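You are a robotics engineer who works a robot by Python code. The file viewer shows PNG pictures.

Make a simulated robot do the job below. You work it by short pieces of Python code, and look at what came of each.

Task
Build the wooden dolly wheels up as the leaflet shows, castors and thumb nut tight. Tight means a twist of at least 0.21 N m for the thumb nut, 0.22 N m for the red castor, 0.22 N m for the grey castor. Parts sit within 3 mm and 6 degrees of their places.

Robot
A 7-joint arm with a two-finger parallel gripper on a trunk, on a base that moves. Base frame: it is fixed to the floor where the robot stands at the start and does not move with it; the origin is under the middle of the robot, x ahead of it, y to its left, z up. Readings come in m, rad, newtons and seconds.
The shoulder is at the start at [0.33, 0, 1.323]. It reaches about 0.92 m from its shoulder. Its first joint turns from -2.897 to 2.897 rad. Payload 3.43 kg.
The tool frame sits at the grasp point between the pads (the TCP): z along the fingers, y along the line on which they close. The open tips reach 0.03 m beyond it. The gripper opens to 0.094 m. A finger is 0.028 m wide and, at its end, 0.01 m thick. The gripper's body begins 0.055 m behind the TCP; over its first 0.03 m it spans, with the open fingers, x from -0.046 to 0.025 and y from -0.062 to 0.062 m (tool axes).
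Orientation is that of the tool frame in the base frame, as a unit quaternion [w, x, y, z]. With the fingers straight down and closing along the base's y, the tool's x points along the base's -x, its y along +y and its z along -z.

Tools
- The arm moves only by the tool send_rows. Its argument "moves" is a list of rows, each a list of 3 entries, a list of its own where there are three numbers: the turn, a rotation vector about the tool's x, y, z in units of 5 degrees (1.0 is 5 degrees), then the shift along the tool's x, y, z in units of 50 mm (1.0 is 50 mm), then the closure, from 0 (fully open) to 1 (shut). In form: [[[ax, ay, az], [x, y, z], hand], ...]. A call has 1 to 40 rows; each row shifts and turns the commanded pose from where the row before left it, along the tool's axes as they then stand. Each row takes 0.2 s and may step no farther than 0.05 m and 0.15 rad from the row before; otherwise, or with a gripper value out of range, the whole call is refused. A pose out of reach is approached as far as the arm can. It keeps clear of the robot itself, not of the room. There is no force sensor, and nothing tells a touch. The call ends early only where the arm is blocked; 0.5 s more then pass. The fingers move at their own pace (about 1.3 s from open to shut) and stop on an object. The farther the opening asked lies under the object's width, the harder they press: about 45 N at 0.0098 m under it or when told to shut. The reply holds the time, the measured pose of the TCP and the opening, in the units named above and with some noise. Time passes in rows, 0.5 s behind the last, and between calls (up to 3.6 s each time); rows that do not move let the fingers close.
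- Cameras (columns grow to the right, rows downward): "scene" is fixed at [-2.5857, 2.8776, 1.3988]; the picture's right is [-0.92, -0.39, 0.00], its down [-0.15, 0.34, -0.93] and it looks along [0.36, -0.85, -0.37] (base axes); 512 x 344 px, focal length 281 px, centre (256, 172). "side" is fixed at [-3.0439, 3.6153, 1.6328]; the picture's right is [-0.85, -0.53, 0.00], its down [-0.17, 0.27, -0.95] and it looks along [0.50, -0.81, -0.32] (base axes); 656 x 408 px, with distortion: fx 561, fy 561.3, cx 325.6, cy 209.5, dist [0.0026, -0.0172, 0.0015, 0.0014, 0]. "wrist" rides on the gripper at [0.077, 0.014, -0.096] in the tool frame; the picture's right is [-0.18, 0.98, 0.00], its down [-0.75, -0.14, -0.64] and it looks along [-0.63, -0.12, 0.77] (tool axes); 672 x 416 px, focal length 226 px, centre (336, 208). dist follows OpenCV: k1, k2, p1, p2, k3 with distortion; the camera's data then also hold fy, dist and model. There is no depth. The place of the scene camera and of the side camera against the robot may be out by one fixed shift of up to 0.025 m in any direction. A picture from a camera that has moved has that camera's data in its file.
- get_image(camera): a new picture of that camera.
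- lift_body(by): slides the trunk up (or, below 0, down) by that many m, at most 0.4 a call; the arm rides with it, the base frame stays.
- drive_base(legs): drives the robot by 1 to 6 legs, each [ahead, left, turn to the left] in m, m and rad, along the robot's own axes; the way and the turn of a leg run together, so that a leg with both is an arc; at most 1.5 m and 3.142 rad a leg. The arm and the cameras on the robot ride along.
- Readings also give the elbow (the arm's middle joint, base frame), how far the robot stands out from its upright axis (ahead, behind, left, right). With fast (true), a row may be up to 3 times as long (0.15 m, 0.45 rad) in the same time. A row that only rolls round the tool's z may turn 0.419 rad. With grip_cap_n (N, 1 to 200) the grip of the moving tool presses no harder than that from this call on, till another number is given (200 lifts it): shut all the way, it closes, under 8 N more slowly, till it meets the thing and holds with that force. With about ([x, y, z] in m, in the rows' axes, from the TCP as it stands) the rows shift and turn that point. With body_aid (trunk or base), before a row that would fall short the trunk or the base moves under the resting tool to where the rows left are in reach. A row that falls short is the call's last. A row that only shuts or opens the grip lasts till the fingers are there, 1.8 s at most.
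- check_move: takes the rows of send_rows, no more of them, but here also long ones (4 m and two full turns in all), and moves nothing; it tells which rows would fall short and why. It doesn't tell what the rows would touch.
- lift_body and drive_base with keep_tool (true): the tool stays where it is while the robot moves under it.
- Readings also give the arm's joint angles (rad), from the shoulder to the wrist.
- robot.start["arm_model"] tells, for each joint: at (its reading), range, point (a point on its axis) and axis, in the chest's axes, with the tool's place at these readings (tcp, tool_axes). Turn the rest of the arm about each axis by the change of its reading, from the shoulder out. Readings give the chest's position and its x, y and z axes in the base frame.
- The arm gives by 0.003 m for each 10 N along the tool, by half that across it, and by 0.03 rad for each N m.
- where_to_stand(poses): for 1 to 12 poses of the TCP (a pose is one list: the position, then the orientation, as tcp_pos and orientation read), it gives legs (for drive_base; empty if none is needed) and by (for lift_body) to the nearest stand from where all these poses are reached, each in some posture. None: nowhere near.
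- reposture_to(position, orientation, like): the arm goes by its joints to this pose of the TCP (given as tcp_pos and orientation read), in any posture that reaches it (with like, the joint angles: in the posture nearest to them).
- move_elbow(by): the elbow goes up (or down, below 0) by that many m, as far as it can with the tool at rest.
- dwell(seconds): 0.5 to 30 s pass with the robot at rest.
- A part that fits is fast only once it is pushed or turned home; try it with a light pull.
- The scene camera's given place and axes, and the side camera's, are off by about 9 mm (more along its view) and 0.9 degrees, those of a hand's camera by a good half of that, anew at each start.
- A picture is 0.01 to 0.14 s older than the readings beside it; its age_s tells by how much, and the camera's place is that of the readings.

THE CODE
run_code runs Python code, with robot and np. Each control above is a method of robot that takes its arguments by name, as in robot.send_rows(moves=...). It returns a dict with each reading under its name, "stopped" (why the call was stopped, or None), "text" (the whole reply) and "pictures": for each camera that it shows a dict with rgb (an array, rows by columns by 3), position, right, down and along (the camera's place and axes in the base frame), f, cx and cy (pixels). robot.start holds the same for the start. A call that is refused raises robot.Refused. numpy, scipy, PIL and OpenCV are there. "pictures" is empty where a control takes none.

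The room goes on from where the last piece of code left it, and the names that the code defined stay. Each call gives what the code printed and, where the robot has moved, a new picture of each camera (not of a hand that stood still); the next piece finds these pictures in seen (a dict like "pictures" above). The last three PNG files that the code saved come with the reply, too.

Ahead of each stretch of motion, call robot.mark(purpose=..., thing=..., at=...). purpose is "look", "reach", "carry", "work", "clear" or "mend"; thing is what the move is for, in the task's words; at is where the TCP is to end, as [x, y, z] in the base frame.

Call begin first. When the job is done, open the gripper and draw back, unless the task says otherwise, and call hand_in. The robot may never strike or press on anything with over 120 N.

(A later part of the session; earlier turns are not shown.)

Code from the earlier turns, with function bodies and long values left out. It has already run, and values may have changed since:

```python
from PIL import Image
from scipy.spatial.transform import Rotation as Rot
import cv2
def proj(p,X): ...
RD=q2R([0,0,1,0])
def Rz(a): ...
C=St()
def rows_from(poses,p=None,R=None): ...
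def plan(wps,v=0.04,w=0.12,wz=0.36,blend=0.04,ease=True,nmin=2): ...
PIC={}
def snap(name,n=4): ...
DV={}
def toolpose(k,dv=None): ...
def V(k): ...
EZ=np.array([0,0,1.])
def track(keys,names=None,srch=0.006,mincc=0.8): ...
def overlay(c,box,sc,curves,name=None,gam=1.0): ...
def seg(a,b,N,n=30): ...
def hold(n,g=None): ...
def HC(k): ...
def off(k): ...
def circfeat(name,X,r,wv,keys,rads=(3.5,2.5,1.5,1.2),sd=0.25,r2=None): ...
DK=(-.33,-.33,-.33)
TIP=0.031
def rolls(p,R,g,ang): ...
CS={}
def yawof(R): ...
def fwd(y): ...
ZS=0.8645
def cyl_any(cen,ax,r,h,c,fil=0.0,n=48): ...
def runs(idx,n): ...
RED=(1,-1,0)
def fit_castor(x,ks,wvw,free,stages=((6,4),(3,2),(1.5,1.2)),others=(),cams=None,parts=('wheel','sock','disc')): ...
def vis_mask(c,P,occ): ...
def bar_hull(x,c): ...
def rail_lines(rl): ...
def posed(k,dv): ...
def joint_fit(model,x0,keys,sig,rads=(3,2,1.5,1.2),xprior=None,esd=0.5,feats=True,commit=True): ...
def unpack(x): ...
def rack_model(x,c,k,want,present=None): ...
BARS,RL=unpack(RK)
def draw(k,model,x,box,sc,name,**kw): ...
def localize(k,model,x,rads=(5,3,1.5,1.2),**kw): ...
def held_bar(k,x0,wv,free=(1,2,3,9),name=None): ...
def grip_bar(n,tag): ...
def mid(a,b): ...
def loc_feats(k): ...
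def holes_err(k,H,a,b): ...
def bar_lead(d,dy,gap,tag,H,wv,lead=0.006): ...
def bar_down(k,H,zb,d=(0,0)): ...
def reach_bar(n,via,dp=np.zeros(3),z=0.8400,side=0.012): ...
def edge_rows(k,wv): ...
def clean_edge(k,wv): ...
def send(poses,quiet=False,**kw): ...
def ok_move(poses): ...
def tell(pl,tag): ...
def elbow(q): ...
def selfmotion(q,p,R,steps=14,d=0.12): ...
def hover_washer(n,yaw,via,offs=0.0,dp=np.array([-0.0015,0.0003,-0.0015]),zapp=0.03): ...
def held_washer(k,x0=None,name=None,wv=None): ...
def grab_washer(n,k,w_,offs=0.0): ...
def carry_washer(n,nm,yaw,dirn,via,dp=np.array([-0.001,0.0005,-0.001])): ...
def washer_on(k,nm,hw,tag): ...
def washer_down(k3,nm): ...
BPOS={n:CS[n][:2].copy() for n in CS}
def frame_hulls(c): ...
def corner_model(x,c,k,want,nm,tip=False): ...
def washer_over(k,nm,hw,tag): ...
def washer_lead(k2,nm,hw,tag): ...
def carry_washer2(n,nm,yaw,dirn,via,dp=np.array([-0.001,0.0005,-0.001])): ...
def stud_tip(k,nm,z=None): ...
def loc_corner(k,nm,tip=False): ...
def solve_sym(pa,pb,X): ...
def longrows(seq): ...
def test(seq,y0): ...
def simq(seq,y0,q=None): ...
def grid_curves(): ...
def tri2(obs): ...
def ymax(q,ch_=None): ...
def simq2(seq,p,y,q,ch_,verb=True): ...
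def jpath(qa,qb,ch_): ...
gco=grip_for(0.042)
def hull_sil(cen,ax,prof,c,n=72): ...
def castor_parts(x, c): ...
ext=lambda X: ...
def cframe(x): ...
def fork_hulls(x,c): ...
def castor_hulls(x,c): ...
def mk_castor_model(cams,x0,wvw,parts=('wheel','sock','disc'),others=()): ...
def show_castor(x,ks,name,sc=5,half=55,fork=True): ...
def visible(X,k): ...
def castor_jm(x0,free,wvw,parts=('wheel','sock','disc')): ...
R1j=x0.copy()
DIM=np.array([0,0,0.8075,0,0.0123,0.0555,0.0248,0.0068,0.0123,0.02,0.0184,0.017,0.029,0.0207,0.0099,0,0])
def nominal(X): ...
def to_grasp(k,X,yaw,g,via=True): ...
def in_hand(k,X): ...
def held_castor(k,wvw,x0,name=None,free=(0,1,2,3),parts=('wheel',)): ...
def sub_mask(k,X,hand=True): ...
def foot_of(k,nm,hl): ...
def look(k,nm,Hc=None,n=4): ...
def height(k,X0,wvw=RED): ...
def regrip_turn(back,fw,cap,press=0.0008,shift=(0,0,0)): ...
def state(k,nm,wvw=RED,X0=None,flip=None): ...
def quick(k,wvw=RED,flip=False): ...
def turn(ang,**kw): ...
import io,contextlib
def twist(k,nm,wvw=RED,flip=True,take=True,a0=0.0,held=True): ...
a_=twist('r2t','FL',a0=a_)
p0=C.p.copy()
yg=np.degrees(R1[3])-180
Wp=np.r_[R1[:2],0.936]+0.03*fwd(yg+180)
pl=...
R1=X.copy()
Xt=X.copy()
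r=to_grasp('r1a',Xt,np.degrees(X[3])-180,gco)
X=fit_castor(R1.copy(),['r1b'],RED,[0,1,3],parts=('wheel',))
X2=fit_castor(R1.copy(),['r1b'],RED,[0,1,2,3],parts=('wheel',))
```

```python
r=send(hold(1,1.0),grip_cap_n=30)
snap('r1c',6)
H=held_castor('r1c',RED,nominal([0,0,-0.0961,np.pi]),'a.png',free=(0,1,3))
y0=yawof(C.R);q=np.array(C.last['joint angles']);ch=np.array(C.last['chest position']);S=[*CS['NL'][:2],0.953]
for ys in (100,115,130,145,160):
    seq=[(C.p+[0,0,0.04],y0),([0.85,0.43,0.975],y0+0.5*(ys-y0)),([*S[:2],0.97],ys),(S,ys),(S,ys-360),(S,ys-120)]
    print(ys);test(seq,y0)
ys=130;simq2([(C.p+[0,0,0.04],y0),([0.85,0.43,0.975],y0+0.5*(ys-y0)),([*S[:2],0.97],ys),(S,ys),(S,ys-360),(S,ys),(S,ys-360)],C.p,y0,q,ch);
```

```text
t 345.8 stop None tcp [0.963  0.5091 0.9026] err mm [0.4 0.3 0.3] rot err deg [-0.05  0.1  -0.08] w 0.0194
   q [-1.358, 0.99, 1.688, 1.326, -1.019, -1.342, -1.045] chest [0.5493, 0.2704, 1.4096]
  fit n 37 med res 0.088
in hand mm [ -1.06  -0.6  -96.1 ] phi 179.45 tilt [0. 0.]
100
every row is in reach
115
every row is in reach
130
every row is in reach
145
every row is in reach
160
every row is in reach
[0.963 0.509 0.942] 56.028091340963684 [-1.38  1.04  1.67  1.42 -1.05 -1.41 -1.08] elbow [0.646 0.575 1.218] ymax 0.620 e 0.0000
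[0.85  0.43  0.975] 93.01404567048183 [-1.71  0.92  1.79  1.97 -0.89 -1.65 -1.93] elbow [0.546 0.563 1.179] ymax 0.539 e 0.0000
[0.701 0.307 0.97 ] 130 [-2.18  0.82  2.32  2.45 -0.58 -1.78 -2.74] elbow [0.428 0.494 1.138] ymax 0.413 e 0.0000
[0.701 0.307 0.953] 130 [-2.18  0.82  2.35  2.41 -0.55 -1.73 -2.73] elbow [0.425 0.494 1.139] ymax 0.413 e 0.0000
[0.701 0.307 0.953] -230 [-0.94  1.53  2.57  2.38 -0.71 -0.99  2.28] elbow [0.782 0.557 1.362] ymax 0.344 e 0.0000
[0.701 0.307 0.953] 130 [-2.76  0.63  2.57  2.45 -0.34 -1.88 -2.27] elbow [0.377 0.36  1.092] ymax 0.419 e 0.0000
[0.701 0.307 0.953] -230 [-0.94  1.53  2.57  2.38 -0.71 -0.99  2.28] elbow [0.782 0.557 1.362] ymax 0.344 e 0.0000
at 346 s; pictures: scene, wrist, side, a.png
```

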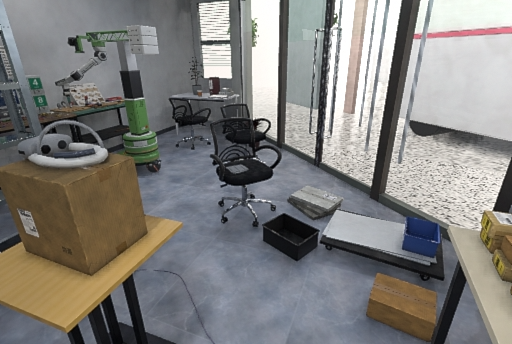

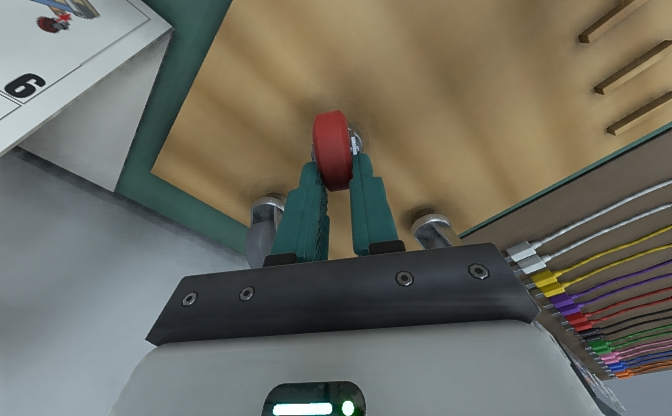

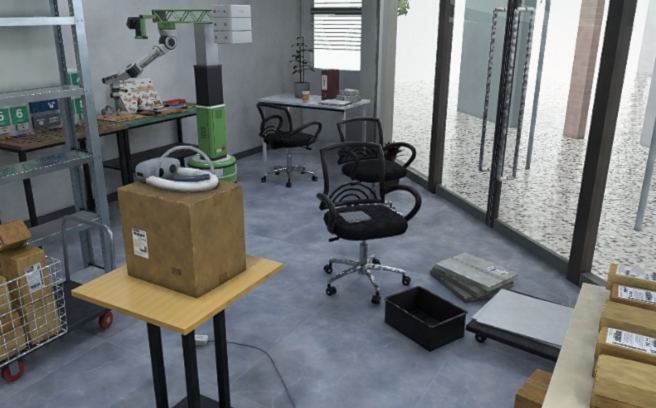

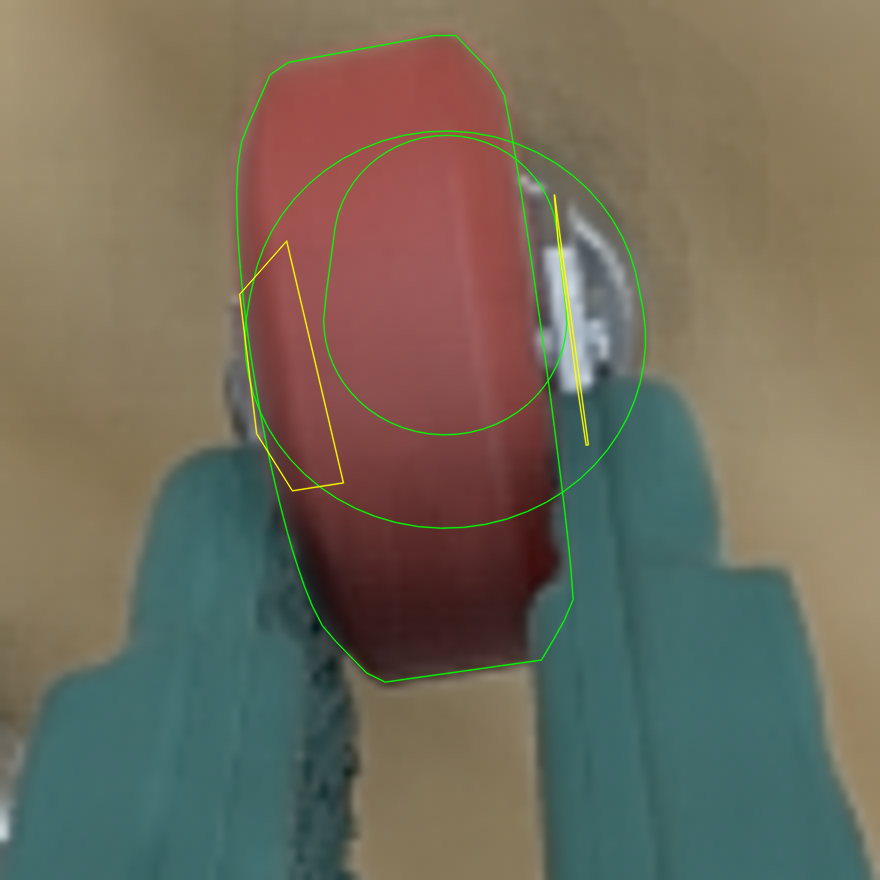

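```python
BARS=(('NL','FL',0.842,(-1,0,1)),('NR','FR',0.842,(-1,0,1)),('NL','NR',0.850,None),('FL','FR',0.850,None));CN=('NL','FL','NR','FR')
INST={'FL':nominal([*CS['FL'][:2],0.8516,np.radians(-71.5)])}
_vc={}
def frame_model(x,c,k,want,extra=()):
    # x: 8 bar end offsets, blue width, grey width, 8 bumper offsets
    out=[]
    for i,(a,b,z,wv) in enumerate(BARS):
        A,B=np.r_[CS[a][:2],z],np.r_[CS[b][:2],z];e=(B-A)/np.linalg.norm(B-A);f=np.cross(EZ,e);w=x[8+i//2]
        A=A+f*x[2*i];B=B+f*x[2*i+1]
        for sg in(1,-1):
            vis=sg*((c['position']-A)@f)>w/2;dz=-EZ*0.008*vis
            out.append(seg(A+e*0.032+sg*f*w/2+dz,B-e*0.032+sg*f*w/2+dz,sg*f,70)+(wv,))
    for i,n in enumerate(CN):
        out.append(cyl_any([CS[n][0]+x[10+2*i],CS[n][1]+x[11+2*i],0.827],EZ,0.0268,0.007,c,0.0005,72)+((0,-1,0),))
    if want:
        hs=frame_hulls(c);occ=[]
        for n,X in INST.items():
            if PIC[k].get('inst',{}).get(n) and (X[:3]+[0,0,0.08]-c['position'])@c['along']>0.03:
                o=np.r_[X[:2],0];Q=np.array([o+[r_*np.cos(t),r_*np.sin(t),z] for r_,z in((0.014,0.85),(0.022,0.875),(0.04,0.90),(0.038,0.92),(0.02,0.935)) for t in np.arange(16)*np.pi/8])
                occ.append(cv2.convexHull(proj(c,Q).astype(np.float32))[:,0])
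        mk=PIC[k].get('mask');S=[]
        for j,(P,N,wv) in enumerate(out):
            ok=((P-c['position'])@c['along']>0.05)&(np.linalg.norm(P-c['position'],axis=1)<0.42)
            if ok.any():
                if j>=8:ok&=vis_mask(c,P,hs)
                elif j<4:ok&=vis_mask(c,P,hs[2:])
                ok&=vis_mask(c,P,occ)
                if mk is not None:
                    u=np.nan_to_num(proj(c,P));ok&=mk[np.clip(u[:,1],0,415).astype(int),np.clip(u[:,0],0,671).astype(int)]>0
            S.append(ok)
        _vc[k]=S
    return [o+(s,) for o,s in zip(out,_vc[k])]
for k_ in PIC:
    if k_.startswith('r2'):PIC[k_]['inst']={'FL':True}
ks=['cW2','pW21','cW4','oW41','cW5','r2f','r2k','r2n','r2q0','r2q2','r2r3','r2t']
x0=np.r_[np.zeros(8),0.025,0.025,np.zeros(8)]
FM=joint_fit(frame_model,x0,ks,None,rads=(2.5,1.5,1.2),commit=False,xprior=lambda y:(y-x0)/0.001)
print(np.round(FM*1000,2))
```

```text
cW2 feat 30 edges 219 dv [ 0.05  0.13 -0.01] [-0.002 -0.024 -0.042] sd [0.11 0.08 0.17] [0.031 0.034 0.023]
   pW21 feat 29 edges 238 dv [ 0.13  0.14 -0.17] [-0.045 -0.012 -0.045] sd [0.12 0.09 0.19] [0.032 0.038 0.026]
   cW4 feat 33 edges 205 dv [ 0.06 -0.04 -0.01] [0.018 0.011 0.017] sd [0.08 0.04 0.05] [0.027 0.032 0.016]
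   oW41 feat 30 edges 190 dv [ 0.16  0.02 -0.02] [-0.007  0.045  0.033] sd [0.09 0.06 0.08] [0.029 0.038 0.019]
   cW5 feat 29 edges 205 dv [-0.01 -0.01 -0.01] [ 0.002 -0.009  0.001] sd [0.05 0.04 0.05] [0.026 0.031 0.016]
   r2f feat 36 edges 207 dv [-0.07 -0.1   0.06] [ 0.027 -0.016  0.   ] sd [0.08 0.09 0.07] [0.028 0.027 0.009]
   r2k feat 42 edges 140 dv [-0.    0.01 -0.01] [-0.004 -0.006 -0.002] sd [0.13 0.07 0.09] [0.029 0.034 0.02 ]
   r2n feat 41 edges 120 dv [-0.03  0.03  0.02] [ 0.004 -0.014 -0.003] sd [0.08 0.05 0.09] [0.021 0.031 0.013]
   r2q0 feat 43 edges 271 dv [-0.06 -0.03  0.03] [ 0.012 -0.008  0.015] sd [0.11 0.04 0.05] [0.021 0.029 0.014]
   r2q2 feat 46 edges 150 dv [-0.01  0.03  0.03] [ 0.002 -0.003 -0.006] sd [0.07 0.04 0.07] [0.02  0.026 0.013]
   r2r3 feat 44 edges 269 dv [-0.06  0.   -0.02] [-0.009 -0.024  0.004] sd [0.11 0.04 0.04] [0.02  0.028 0.014]
   r2t feat 26 edges 276 dv [-0.  0.  0.] [ 0.014 -0.    -0.008] sd [0.07 0.06 0.05] [0.031 0.022 0.015]
[-0.34 -0.32  0.38  0.62 -0.08  0.11  0.93  0.28 24.58 24.55 -0.3  -0.2  -0.16  1.21 -0.    0.    0.98 -0.35]
at 346 s; pictures: none, as the robot has not moved
```

```python
FM[14:16]=BPOS['NR']-CS['NR'][:2]
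for k_ in ('pW22','pW23','r2r4','r2s'):
    d0=DV[k_].copy();DV[k_]=np.zeros(6)
    joint_fit(lambda x,c,k,w:frame_model(FM,c,k,w),np.zeros(0),[k_],None,rads=(4,2.5,1.5,1.2),feats=False);print('    diff',np.round((DV[k_]-d0)[:3]*1000,2),np.round(np.degrees((DV[k_]-d0)[3:]),2));DV[k_]=d0
NOWINST={'FL':True}
def loc_corner(k,nm,tip=False):
    PIC[k]['inst']=dict(NOWINST);track([k],srch=0.004);circfeat('NH',None,0.0043,DK,[k]);circfeat('TH',None,0.0105,(-1,0,0.5),[k])
    def md(x,c,k_,w):
        m=frame_model(FM,c,k_,w)
        if nm in('NR','FR'):
            for P,N in rail_lines(RL):
                ok=None
                if w:
                    u=np.nan_to_num(proj(c,P));mk=PIC[k_].get('mask');ok=vis_mask(c,P,frame_hulls(c))&((P-c['position'])@c['along']>0.05)
                    if mk is not None:ok&=mk[np.clip(u[:,1],0,415).astype(int),np.clip(u[:,0],0,671).astype(int)]>0
                m.append((P,N,(1,0,0),ok))
        return m
    joint_fit(md,np.zeros(0),[k],None,rads=(4,2.5,1.5,1.2))
def show_frame(k,name,box=(0,0,672,300),sc=2):
    c=V(k);im=Image.fromarray((255*(np.clip(np.asarray(c['rgb'],float),0,255)/255)**0.7).astype(np.uint8)).crop(box);im=im.resize((im.width*sc,im.height*sc),Image.BICUBIC)
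    from PIL import ImageDraw
    dr=ImageDraw.Draw(im)
    for P,N,wv,s in frame_model(FM,c,k,True):
        for u in (proj(c,P[s])-box[:2])*sc if s.any() else []:dr.ellipse([u[0]-1,u[1]-1,u[0]+1,u[1]+1],fill=(255,0,0))
    im.save(name)
robot.mark(purpose='carry',thing='red castor',at=[*CS['NL'][:2],0.953])
HL=np.array([-0.001,-0.00045,-0.0961]);ys=160;Rr=Rz(ys)@RD;p0=C.p.copy()
tg=np.r_[CS['NL'][:2],ZS+0.004+0.0961]-np.array([-0.001,0.0007,0.001])-(Rz(ys)@HL)*[1,1,0]
pl=plan([(p0+[0,0,0.03],C.R,1.0,0.02),(np.array([0.925,0.485,0.975]),Rz(y0+16)@RD,1.0),(np.array([0.76,0.35,0.985]),Rz(145)@RD,1.0),(tg+[0.008,0.006,0.014],Rr,1.0,0.035),(tg,Rr,1.0,0.012)],blend=0.015,v=0.04,w=0.145);print(len(pl))
ok_move(pl);tell(pl+rolls(tg,Rr,1.0,-360),'with stroke')
r=send(pl);print(r['elbow'])
k='r1d';look(k,'NL',H,6)
Hn=held_castor(k,RED,H,free=(0,1,3));d=foot_of(k,'NL',HL);show_frame(k,'a.png')
```

```text
pW22 feat 29 edges 236 dv [-0.39  0.37 -0.42] [ 0.027 -0.034 -0.137] sd [0.11 0.12 0.26] [0.049 0.049 0.027]
    diff [0.05 0.37 0.04] [-0.   -0.02 -0.09]
   pW23 feat 29 edges 227 dv [-0.07  0.32 -0.57] [ 0.019  0.024 -0.09 ] sd [0.11 0.11 0.26] [0.049 0.049 0.028]
    diff [0.13 0.23 0.15] [ 0.01  0.01 -0.08]
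   r2r4 feat 27 edges 294 dv [-0.11 -0.79  0.41] [0.032 0.007 0.057] sd [0.2  0.14 0.25] [0.044 0.062 0.031]
    diff [-0.45 -0.15  0.08] [ 0.05 -0.06 -0.  ]
   r2s feat 34 edges 273 dv [0.44 1.95 0.78] [0.041 0.012 0.005] sd [0.19 0.14 0.27] [0.05  0.062 0.033]
    diff [0.09 0.02 0.19] [ 0.02 -0.02  0.  ]
17
with stroke -> every row is in reach
t 349.5 stop None tcp [0.7015 0.3079 0.9644] err mm [0.3 1.2 0.8] rot err deg [0.15 0.21 0.08] w 0.0193
   q [-2.47, 0.696, 2.421, 2.454, -0.457, -1.864, -3.012] chest [0.5493, 0.2703, 1.4097]
[0.3966, 0.4255, 1.1069]
{'r1d': 0}
   TH r1d [810.2 360.1  10.7] 1.0 
   r1d feat 1 edges 123 dv [ 0.01 -0.05  1.  ] [ 0.045 -0.014  0.029] sd [0.18 0.18 0.29] [0.065 0.067 0.043]
  fit n 42 med res 0.213
in hand mm [ -1.26  -1.17 -96.1 ] phi 178.81 tilt [0. 0.]
r1d foot-tip mm [-0.53  0.87  3.58] true-cmd [-1.04  1.46  0.58] [0.07 0.29 0.04]
at 350 s; pictures: scene, wrist, side, a.png
```

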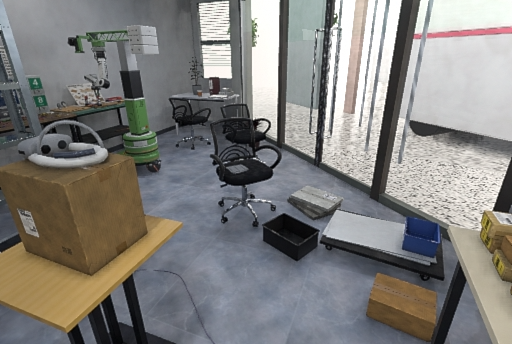

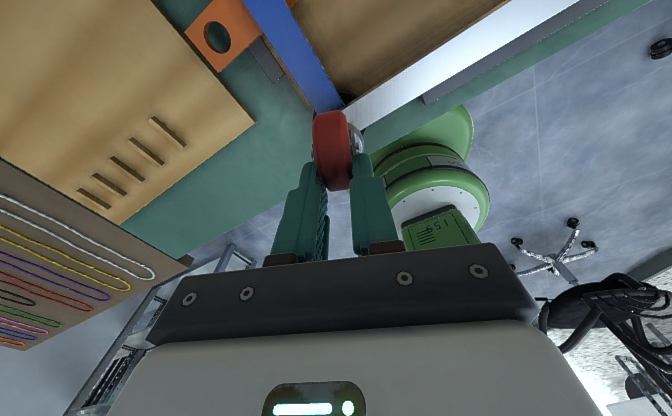

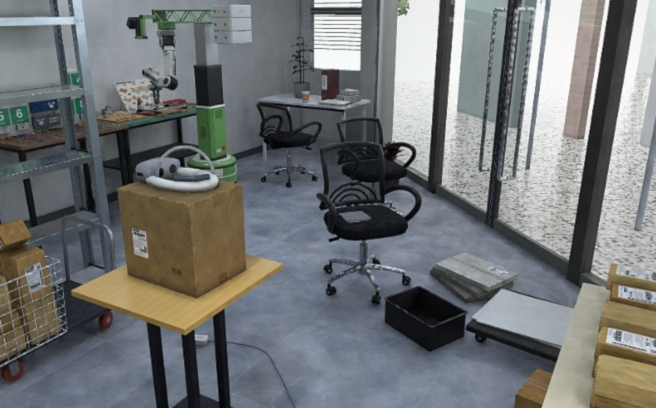

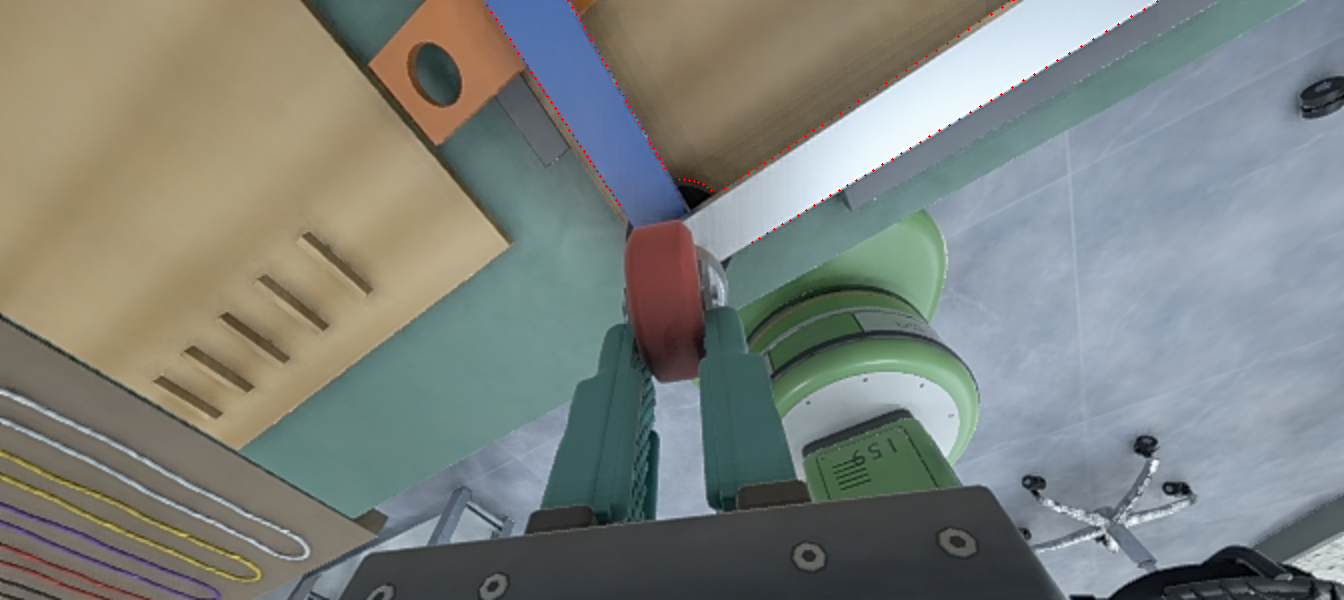

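```python
ims=[]
for k_ in ('r1c','r1d','r2f'):
    hc=HC(k_);X=H if k_!='r2f' else nominal([-0.00065,-0.0005,-0.096,np.pi])
    ims.append(overlay(hc,(305,105,370,195),7,[(np.vstack([P,P[:1]]),(0,255,0)) for n_,(P,N) in castor_parts(X,hc).items() if n_!='sock'],gam=0.7))
Image.fromarray(np.hstack(ims)).save('a.png')
```

```text
at 350 s; pictures: a.png
```

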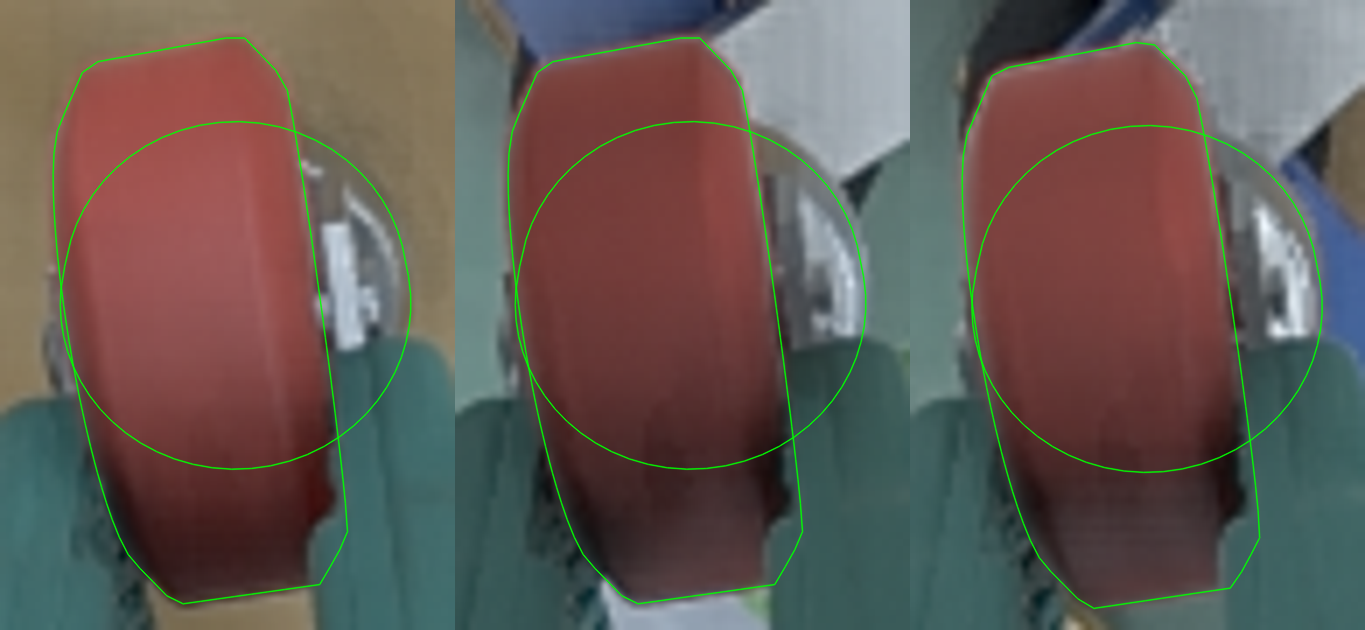

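```python
def lead_castor(k,k2,nm,Hc,hl,depth=0.0042):
    d=foot_of(k,nm,hl);a=C.p-[d[0],d[1],0];gap=d[2];z0=off(k)[0][2]
    zs=[max(gap-0.002,0.0003),gap,gap+depth*0.4,gap+depth*0.8,gap+depth]
    send([(a-[0,0,z],C.R,C.g) for z in zs],quiet=True)
    look(k2,nm,Hc);d=foot_of(k2,nm,hl);print('give %.2f'%((off(k2)[0][2]-z0)*1000));return d
d=lead_castor('r1d','r1e','NL',H,HL)
held_castor('r1e',RED,H,free=(0,1,3))
ab=[float(v) for v in RD.T@(HL*[1,1,0])]
pl=rolls(C.p,C.R,1.0,-360)
try:print(robot.check_move(moves=rows_from(pl),about=ab)['text'])
except Exception as e:print('ERR',e)
```

```text
r1d foot-tip mm [-0.53  0.87  3.58] true-cmd [-1.04  1.46  0.58] [0.07 0.29 0.04]
{'r1e': 0}
   TH r1e [810.1 360.6  10.7] 1.0 
   r1e feat 1 edges 131 dv [0.27 0.   0.1 ] [ 0.036 -0.013  0.023] sd [0.17 0.17 0.27] [0.064 0.067 0.043]
r1e foot-tip mm [-0.2  -0.35 -3.08] true-cmd [-1.26  0.97  1.7 ] [0.15 0.28 0.01]
give 1.12
  fit n 42 med res 0.198
in hand mm [ -1.27  -1.16 -96.1 ] phi 178.88 tilt [0. 0.]
every row is in reach
at 351 s; pictures: scene, wrist, side
```

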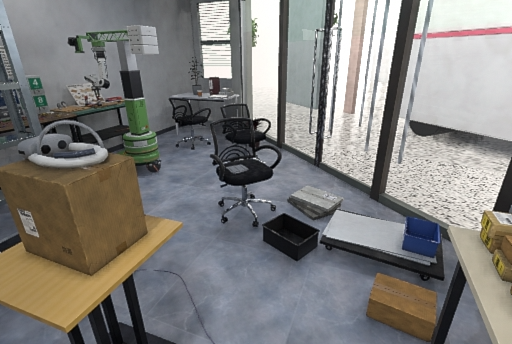

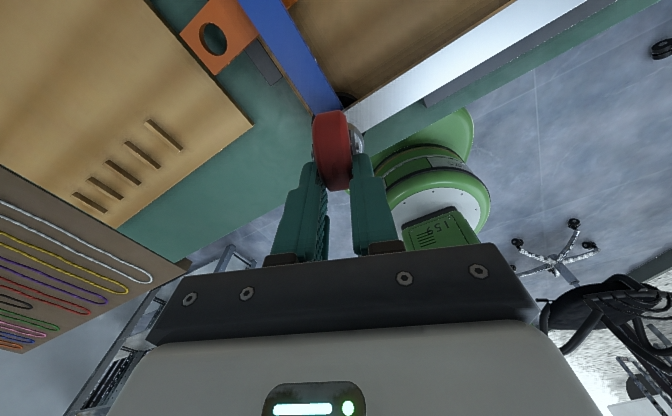

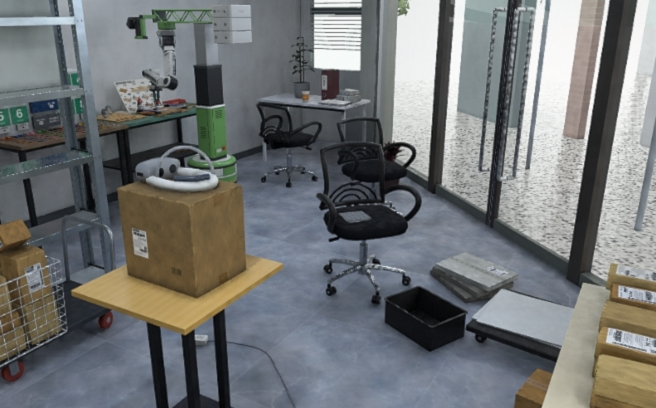

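```python
a=C.p.copy()
send([(a-[0,0,z],C.R,C.g) for z in (0.0015,0.0035,0.0053)],quiet=True)
look('r1f','NL',H);d=foot_of('r1f','NL',HL);held_castor('r1f',RED,H,free=(0,1,3));
```

```text
{'r1f': 0}
   TH r1f [810.5 360.3  10.7] 1.0 
   r1f feat 1 edges 136 dv [-0.28 -0.04  0.97] [ 0.046 -0.013 -0.001] sd [0.16 0.17 0.26] [0.064 0.067 0.043]
r1f foot-tip mm [-0.5   0.19 -8.5 ] true-cmd [-1.36  1.58  1.58] [0.11 0.4  0.05]
  fit n 43 med res 0.195
in hand mm [ -1.37  -1.14 -96.1 ] phi 178.97 tilt [0. 0.]
at 352 s; pictures: scene, wrist, side
```

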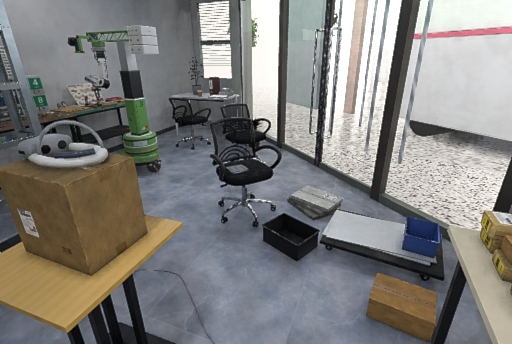

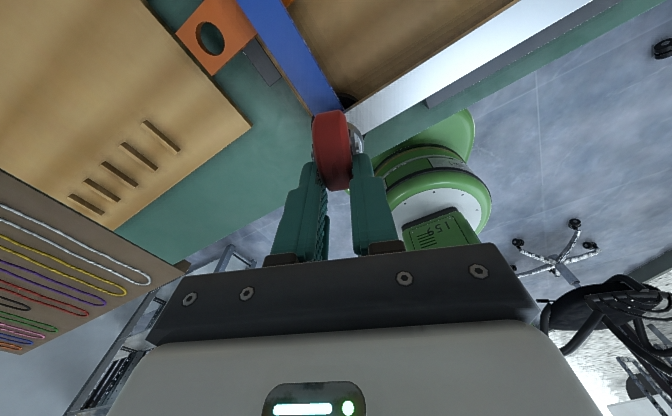

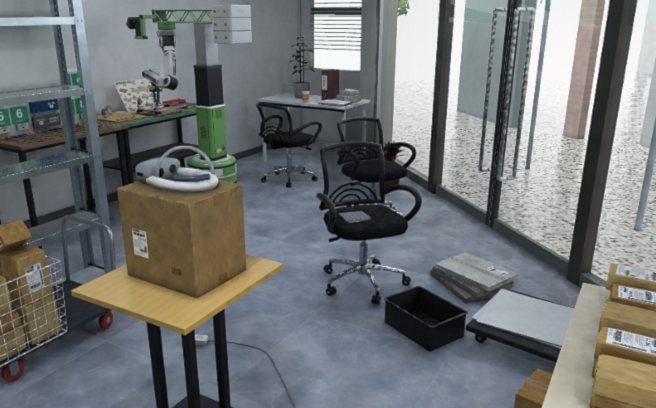

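```python
robot.mark(purpose='work',thing='red castor',at=list(C.p-[0,0,0.005]))
ab=[float(v) for v in RD.T@np.array([-0.001,-0.0005,0])]
b=C.p-[0,0,0.0013]
pl=[(b,C.R,1.0)]+rolls(b,C.R,1.0,-360)
t_=robot.check_move(moves=rows_from(pl),about=ab)['text'];print(t_);assert 'every row' in t_
r=send(pl,grip_cap_n=22,about=ab);print(r['elbow'])
look('r1g','NL',H);d=foot_of('r1g','NL',HL);held_castor('r1g',RED,H,free=(0,1,3));print('tcp-stud',(toolpose('r1g')[0][:2]-CS['NL'][:2])*1000)
pl=rolls(C.p,C.R,0,360);pl+=rolls(C.p,pl[-1][1],0,-360);tell(pl,'next')
```

```text
every row is in reach
t 355.6 stop None tcp [0.7021 0.3069 0.9503] err mm [0.4 1.1 1.1] rot err deg [ 0.23 -0.04 -0.39] w 0.0194
   q [-0.972, 1.508, 2.552, 2.374, -0.716, -1.016, 1.801] chest [0.5499, 0.27, 1.4082]
[0.7768, 0.5616, 1.3539]
{'r1g': 0}
   TH r1g [811.  361.2  10.7] 1.0 
   r1g feat 1 edges 139 dv [-0.7  -0.81  0.62] [ 0.035 -0.002 -0.004] sd [0.16 0.16 0.25] [0.064 0.067 0.042]
r1g foot-tip mm [ -0.33   0.37 -10.22] true-cmd [-1.8   1.4   1.16] [ 0.33  0.04 -0.47]
  fit n 42 med res 0.202
in hand mm [ -1.25  -0.87 -96.1 ] phi 179.58 tilt [0. 0.]
tcp-stud [-1.3603 -0.2496]
next -> every row is in reach
at 356 s; pictures: scene, wrist, side
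```

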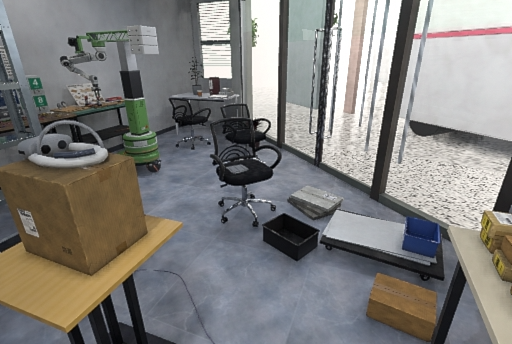

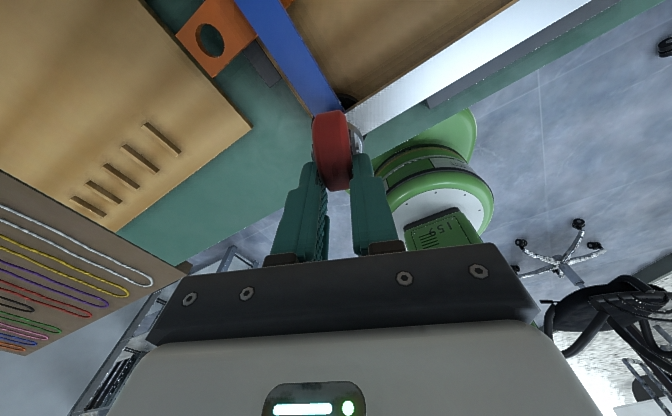

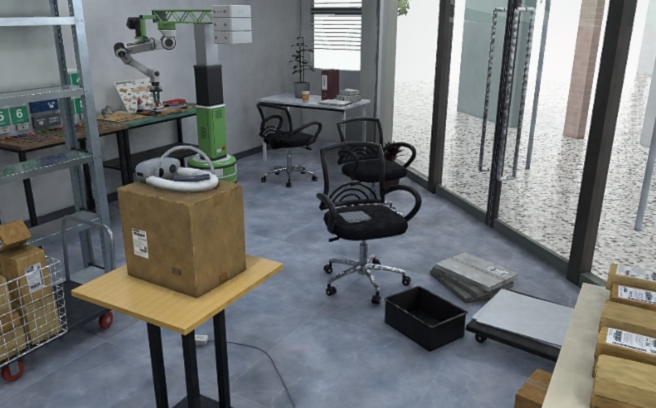

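```python
r=regrip_turn(360,370,18,press=0.0009,shift=(0.0011,0.0003,0.0004));print(r['elbow'])
def state(k,nm,wvw=RED,flip=False,take=True):
    if take:snap(k,4)
    with contextlib.redirect_stdout(io.StringIO()):
        x0=nominal([0,-0.0004,-0.0961,0.0 if flip else np.pi])
        Hh=fit_castor(x0,[k],wvw,[0,1,3],cams=[HC(k)],parts=('wheel',));sub_mask(k,Hh);loc_corner(k,nm)
        t,Rt=toolpose(k);yh=np.arctan2(*(Rt@RD.T)[[1,0],0]);phi=yh+Hh[3]
        X=nominal([*CS[nm][:2],t[2]-0.0961,phi])
        X=fit_castor(X,[k],wvw,[2,3],parts=('wheel',),stages=((4,3),(2,),(1.5,1.2)))
    o=off(k);print('>>',k,'yaw %.1f'%yawof(PIC[k]['cR']),'gap %.2f'%((X[2]-0.8516)*1000),'hand z %.4f'%t[2],'in hand',np.round(Hh[:2]*1000,1),'%.1f'%np.degrees(Hh[3]),'w',PIC[k]['w'],'lag %.2f'%np.degrees(o[1][2]),'true-cmd',np.round(o[0]*1000,1),'tcp-stud',np.round((t[:2]-CS[nm][:2])*1000,2),'tips above foot %.1f'%((t[2]-TIP-X[2])*1000))
    return X
for k_ in ('r1f','r1g'):state(k_,'NL',take=False)
X=state('r1h','NL')
```

```text
t 369.2 stop None tcp [0.7031 0.3057 0.9491] err mm [ 0.3 -0.4  0.4] rot err deg [ 0.11 -0.03 -0.27] w 0.0197
   q [-1.0, 1.489, 2.541, 2.363, -0.717, -1.028, 2.009] chest [0.55, 0.2703, 1.4103]
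[0.7682, 0.5688, 1.3485]
>> r1f yaw 160.0 gap 4.38 hand z 0.9521 in hand [-1.4 -1.1] 179.0 w 0.0193 lag 0.05 true-cmd [-1.4  1.6  1.6] tcp-stud [-0.92 -0.08] tips above foot 65.1
>> r1g yaw 160.0 gap 3.19 hand z 0.9504 in hand [-1.2 -0.9] 179.6 w 0.0194 lag -0.47 true-cmd [-1.8  1.4  1.2] tcp-stud [-1.36 -0.25] tips above foot 64.6
>> r1h yaw 150.0 gap 2.01 hand z 0.9494 in hand [ 0.2 -0.1] 181.0 w 0.0197 lag -0.27 true-cmd [-1.3  0.9  0.6] tcp-stud [ 0.25 -0.47] tips above foot 64.7
at 369 s; pictures: scene, wrist, side
```

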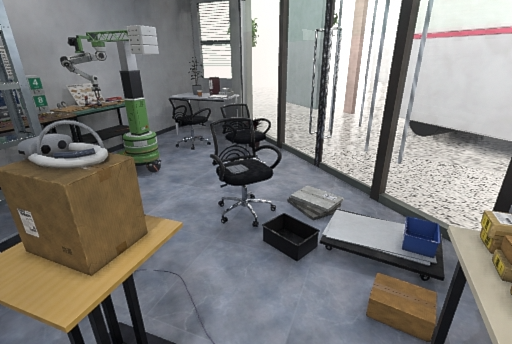

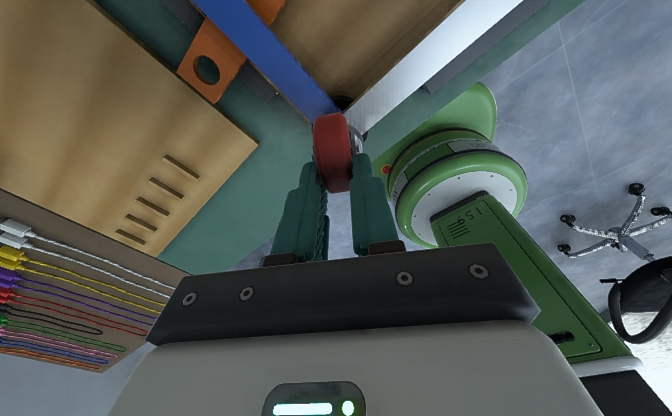

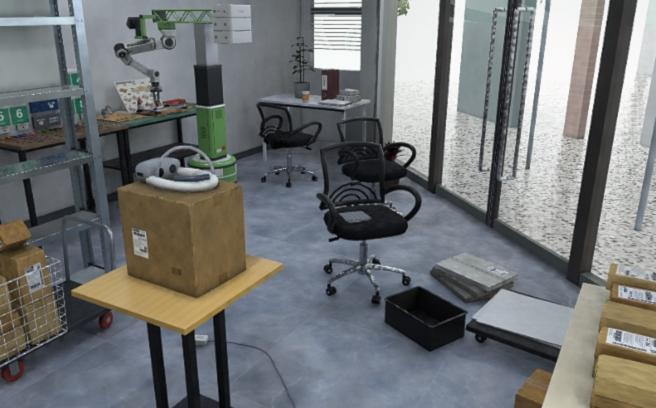

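```python
r=regrip_turn(360,370,12,press=0.0011,shift=(0.0,0.0002,0.0));print(r['elbow'])
X=state('r1i','NL')
pl=rolls(C.p,C.R,0,360);pl+=rolls(C.p,pl[-1][1],0,-355);tell(pl,'next')
y0=-220.;test([(C.p,140),(C.p,-220)],y0)
test([(C.p,-270)],y0)
```

```text
t 383.1 stop None tcp [0.7029 0.3058 0.9492] err mm [ 0.1 -0.5  1.6] rot err deg [ 0.19  0.18 -0.13] w 0.0198
   q [-0.983, 1.499, 2.548, 2.365, -0.721, -1.016, 2.166] chest [0.5503, 0.2698, 1.4089]
[0.7741, 0.5664, 1.3498]
>> r1i yaw 140.0 gap 0.93 hand z 0.9492 in hand [-0.5 -0.5] 180.0 w 0.0198 lag -0.26 true-cmd [-1.7  1.1  1.5] tcp-stud [-0.16 -0.07] tips above foot 65.6
next -> every row is in reach
every row is in reach
every row is in reach
at 383 s; pictures: scene, wrist, side
```

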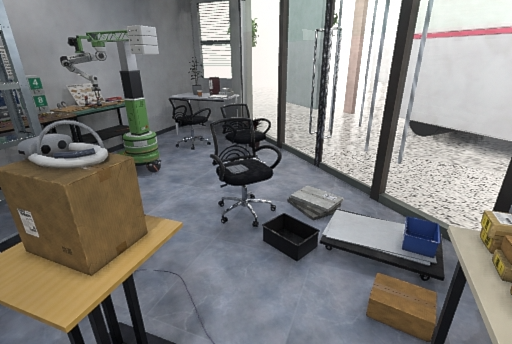

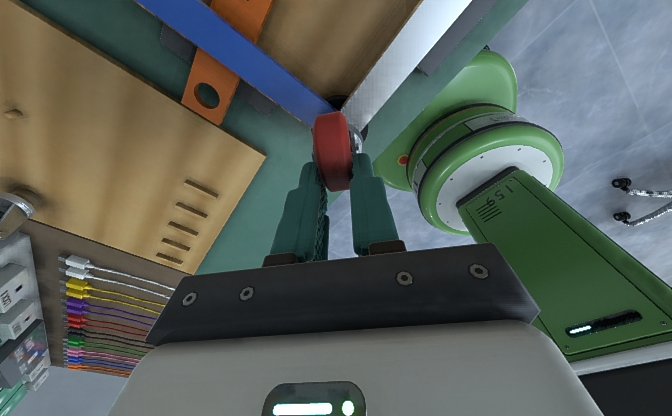

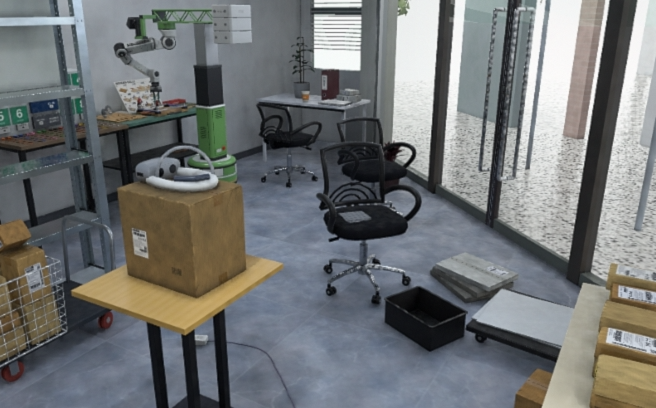

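```python
def quick(k,wvw=RED,flip=False):
    snap(k,3);hc=HC(k);x0=nominal([0,-0.0004,-0.0961,0.0 if flip else np.pi])
    with contextlib.redirect_stdout(io.StringIO()):
        Hh=fit_castor(x0,[k],wvw,[0,1,3],cams=[hc],parts=('wheel',),stages=((9,6,4),(3,2),(1.5,1.2)))
    p=PIC[k];lg=np.degrees(Rot.from_matrix(p['R']@p['cR'].T).as_rotvec())[2];ang=np.degrees(Hh[3]-x0[3])
    print('>>',k,'yaw %.1f'%yawof(C.R),'wheel in hand %.1f'%ang,np.round(Hh[:2]*1000,1),'w',p['w'],'lag %.2f'%lg,'q7',p['q'][6]);return ang,p['w'],lg
r=regrip_turn(360,215,10,press=0.0009)
X=state('r1j','NL');w=PIC['r1j']['w'];print('total',1100+215)
```

```text
t 395.8 stop None tcp [0.7019 0.3084 0.9479] err mm [-0.9  2.1  1.2] rot err deg [-0.11  0.23 -0.05] w 0.0198
   q [-1.026, 1.484, 2.532, 2.36, -0.733, -1.028, -0.312] chest [0.5501, 0.27, 1.4087]
>> r1j yaw -75.0 gap -0.73 hand z 0.9486 in hand [-0.3 -0.1] 180.8 w 0.0198 lag -0.06 true-cmd [-1.2  1.7  1.8] tcp-stud [0.35 0.51] tips above foot 66.7
total 1315
at 396 s; pictures: scene, wrist, side
```

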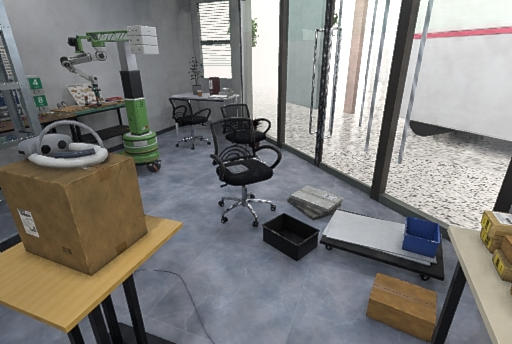

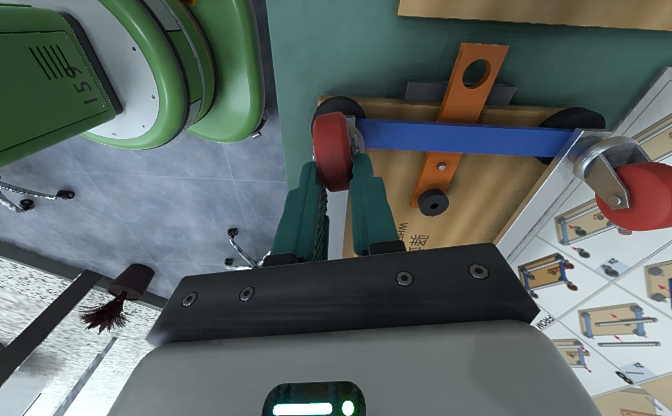

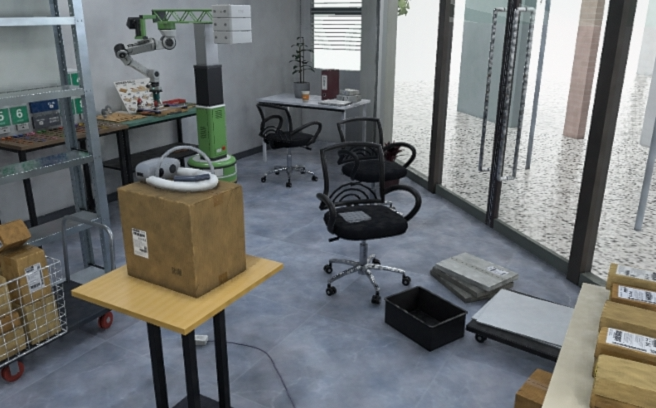

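```python
tot=1315
for i,a_ in enumerate((50,50,35,25,20)):
    pl=[(C.p.copy(),Rz(-a_*(j+1)/3)@C.R,C.g) for j in range(3)];ok_move(pl)
    turn(a_);tot+=a_;ang,w,lg=quick('r1k%d'%i);print('total',tot)
    if w>0.0204:break
kk='r1k%d'%i;overlay(HC(kk),(280,90,400,210),7,[],'a.png',gam=0.7);
```

```text
>> r1k0 yaw -125.0 wheel in hand -0.4 [-0.3 -0.6] w 0.0198 lag 0.28 q7 0.525
total 1365
>> r1k1 yaw -175.0 wheel in hand 0.1 [-0.3 -0.5] w 0.0197 lag -0.07 q7 1.395
total 1415
>> r1k2 yaw 150.0 wheel in hand 0.6 [-0.4 -0.5] w 0.0199 lag 0.09 q7 2.012
total 1450
>> r1k3 yaw 125.0 wheel in hand 3.7 [-0.5 -0.4] w 0.0208 lag 0.33 q7 2.391
total 1475
at 399 s; pictures: scene, wrist, side, a.png
```

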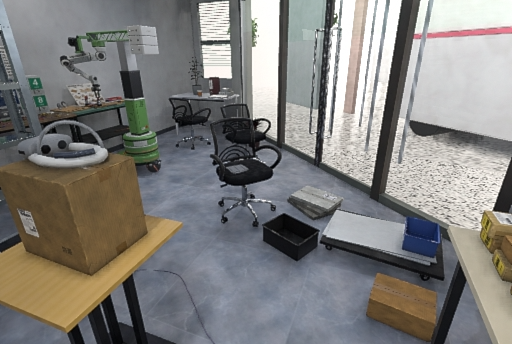

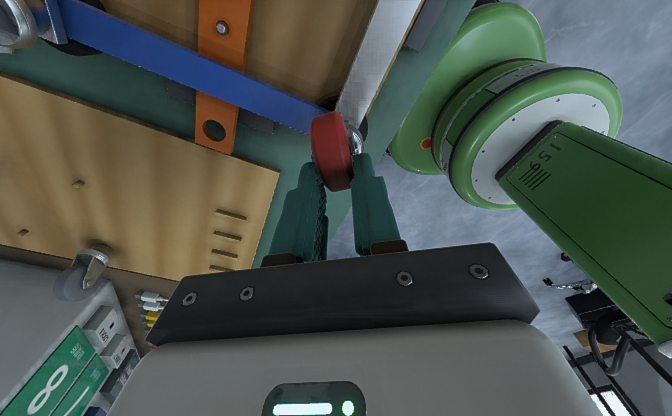

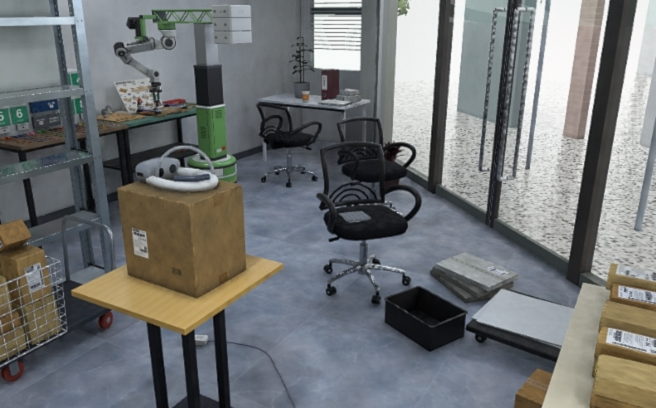

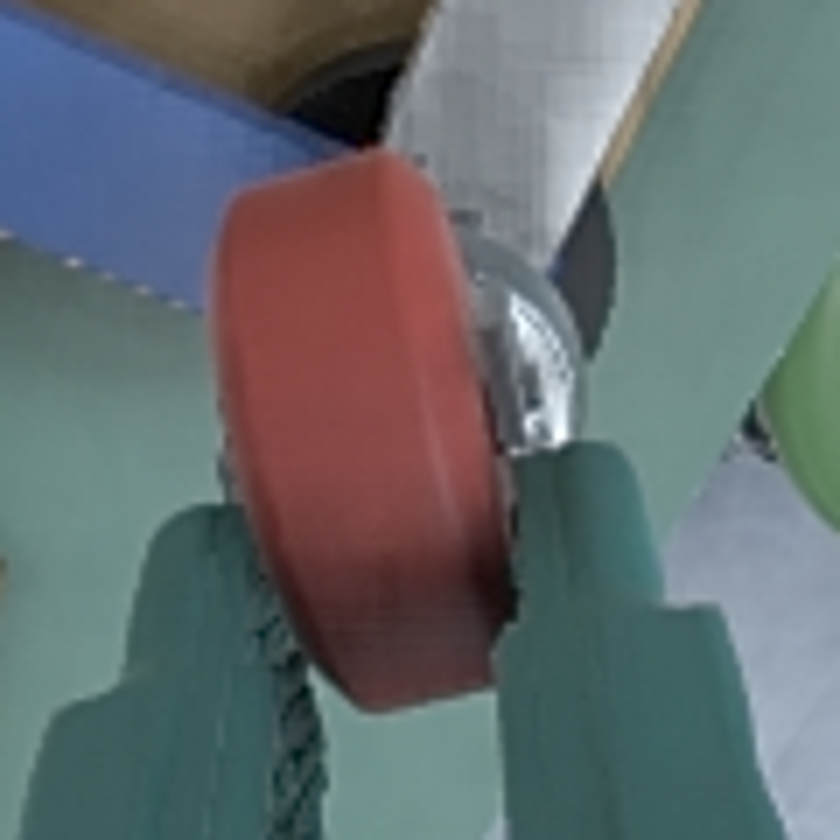

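```python
def twist(k,nm,wvw=RED,flip=True,take=True,a0=0.0):
    if take:snap(k,5)
    with contextlib.redirect_stdout(io.StringIO()):
        x0=nominal([0,-0.0004,-0.0961,(0.0 if flip else np.pi)+np.radians(a0)])
        Hh=fit_castor(x0,[k],wvw,[0,1,3],cams=[HC(k)],parts=('wheel',),stages=((9,6,4),(3,2),(1.5,1.2)));sub_mask(k,Hh);loc_corner(k,nm)
    t,Rt=toolpose(k);yh=np.degrees(np.arctan2(*(Rt@RD.T)[[1,0],0]));ang=np.degrees(Hh[3])-(0 if flip else 180);p=PIC[k];o=off(k)
    print('>>',k,'cmd yaw %.1f'%yawof(p['cR']),'lag %.2f'%np.degrees(o[1][2]),'(read %.2f)'%np.degrees(Rot.from_matrix(p['R']@p['cR'].T).as_rotvec())[2],'wheel in hand %.1f'%ang,'wheel world %.1f'%(yh+ang),'w',p['w'],'true-cmd',np.round(o[0]*1000,1),'q7',p['q'][6]);return ang
a_=twist(kk,'NL',flip=False,take=False,a0=ang)
pl=[(C.p.copy(),Rz(-a)@C.R,1.0) for a in (2,8,13,16)];ok_move(pl)
send(pl,quiet=True,grip_cap_n=20)
a_=twist('r1l','NL',flip=False,a0=a_+3)
overlay(HC('r1l'),(280,90,400,210),7,[],'a.png',gam=0.7);
```

```text
>> r1k3 cmd yaw 125.0 lag 0.36 (read 0.33) wheel in hand 3.7 wheel world 129.1 w 0.0208 true-cmd [-1.6  1.6  1.4] q7 2.391
>> r1l cmd yaw 109.0 lag 0.85 (read 0.79) wheel in hand 8.7 wheel world 118.6 w 0.0219 true-cmd [-1.5  2.2  1.5] q7 2.672
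at 401 s; pictures: scene, wrist, side, a.png
```

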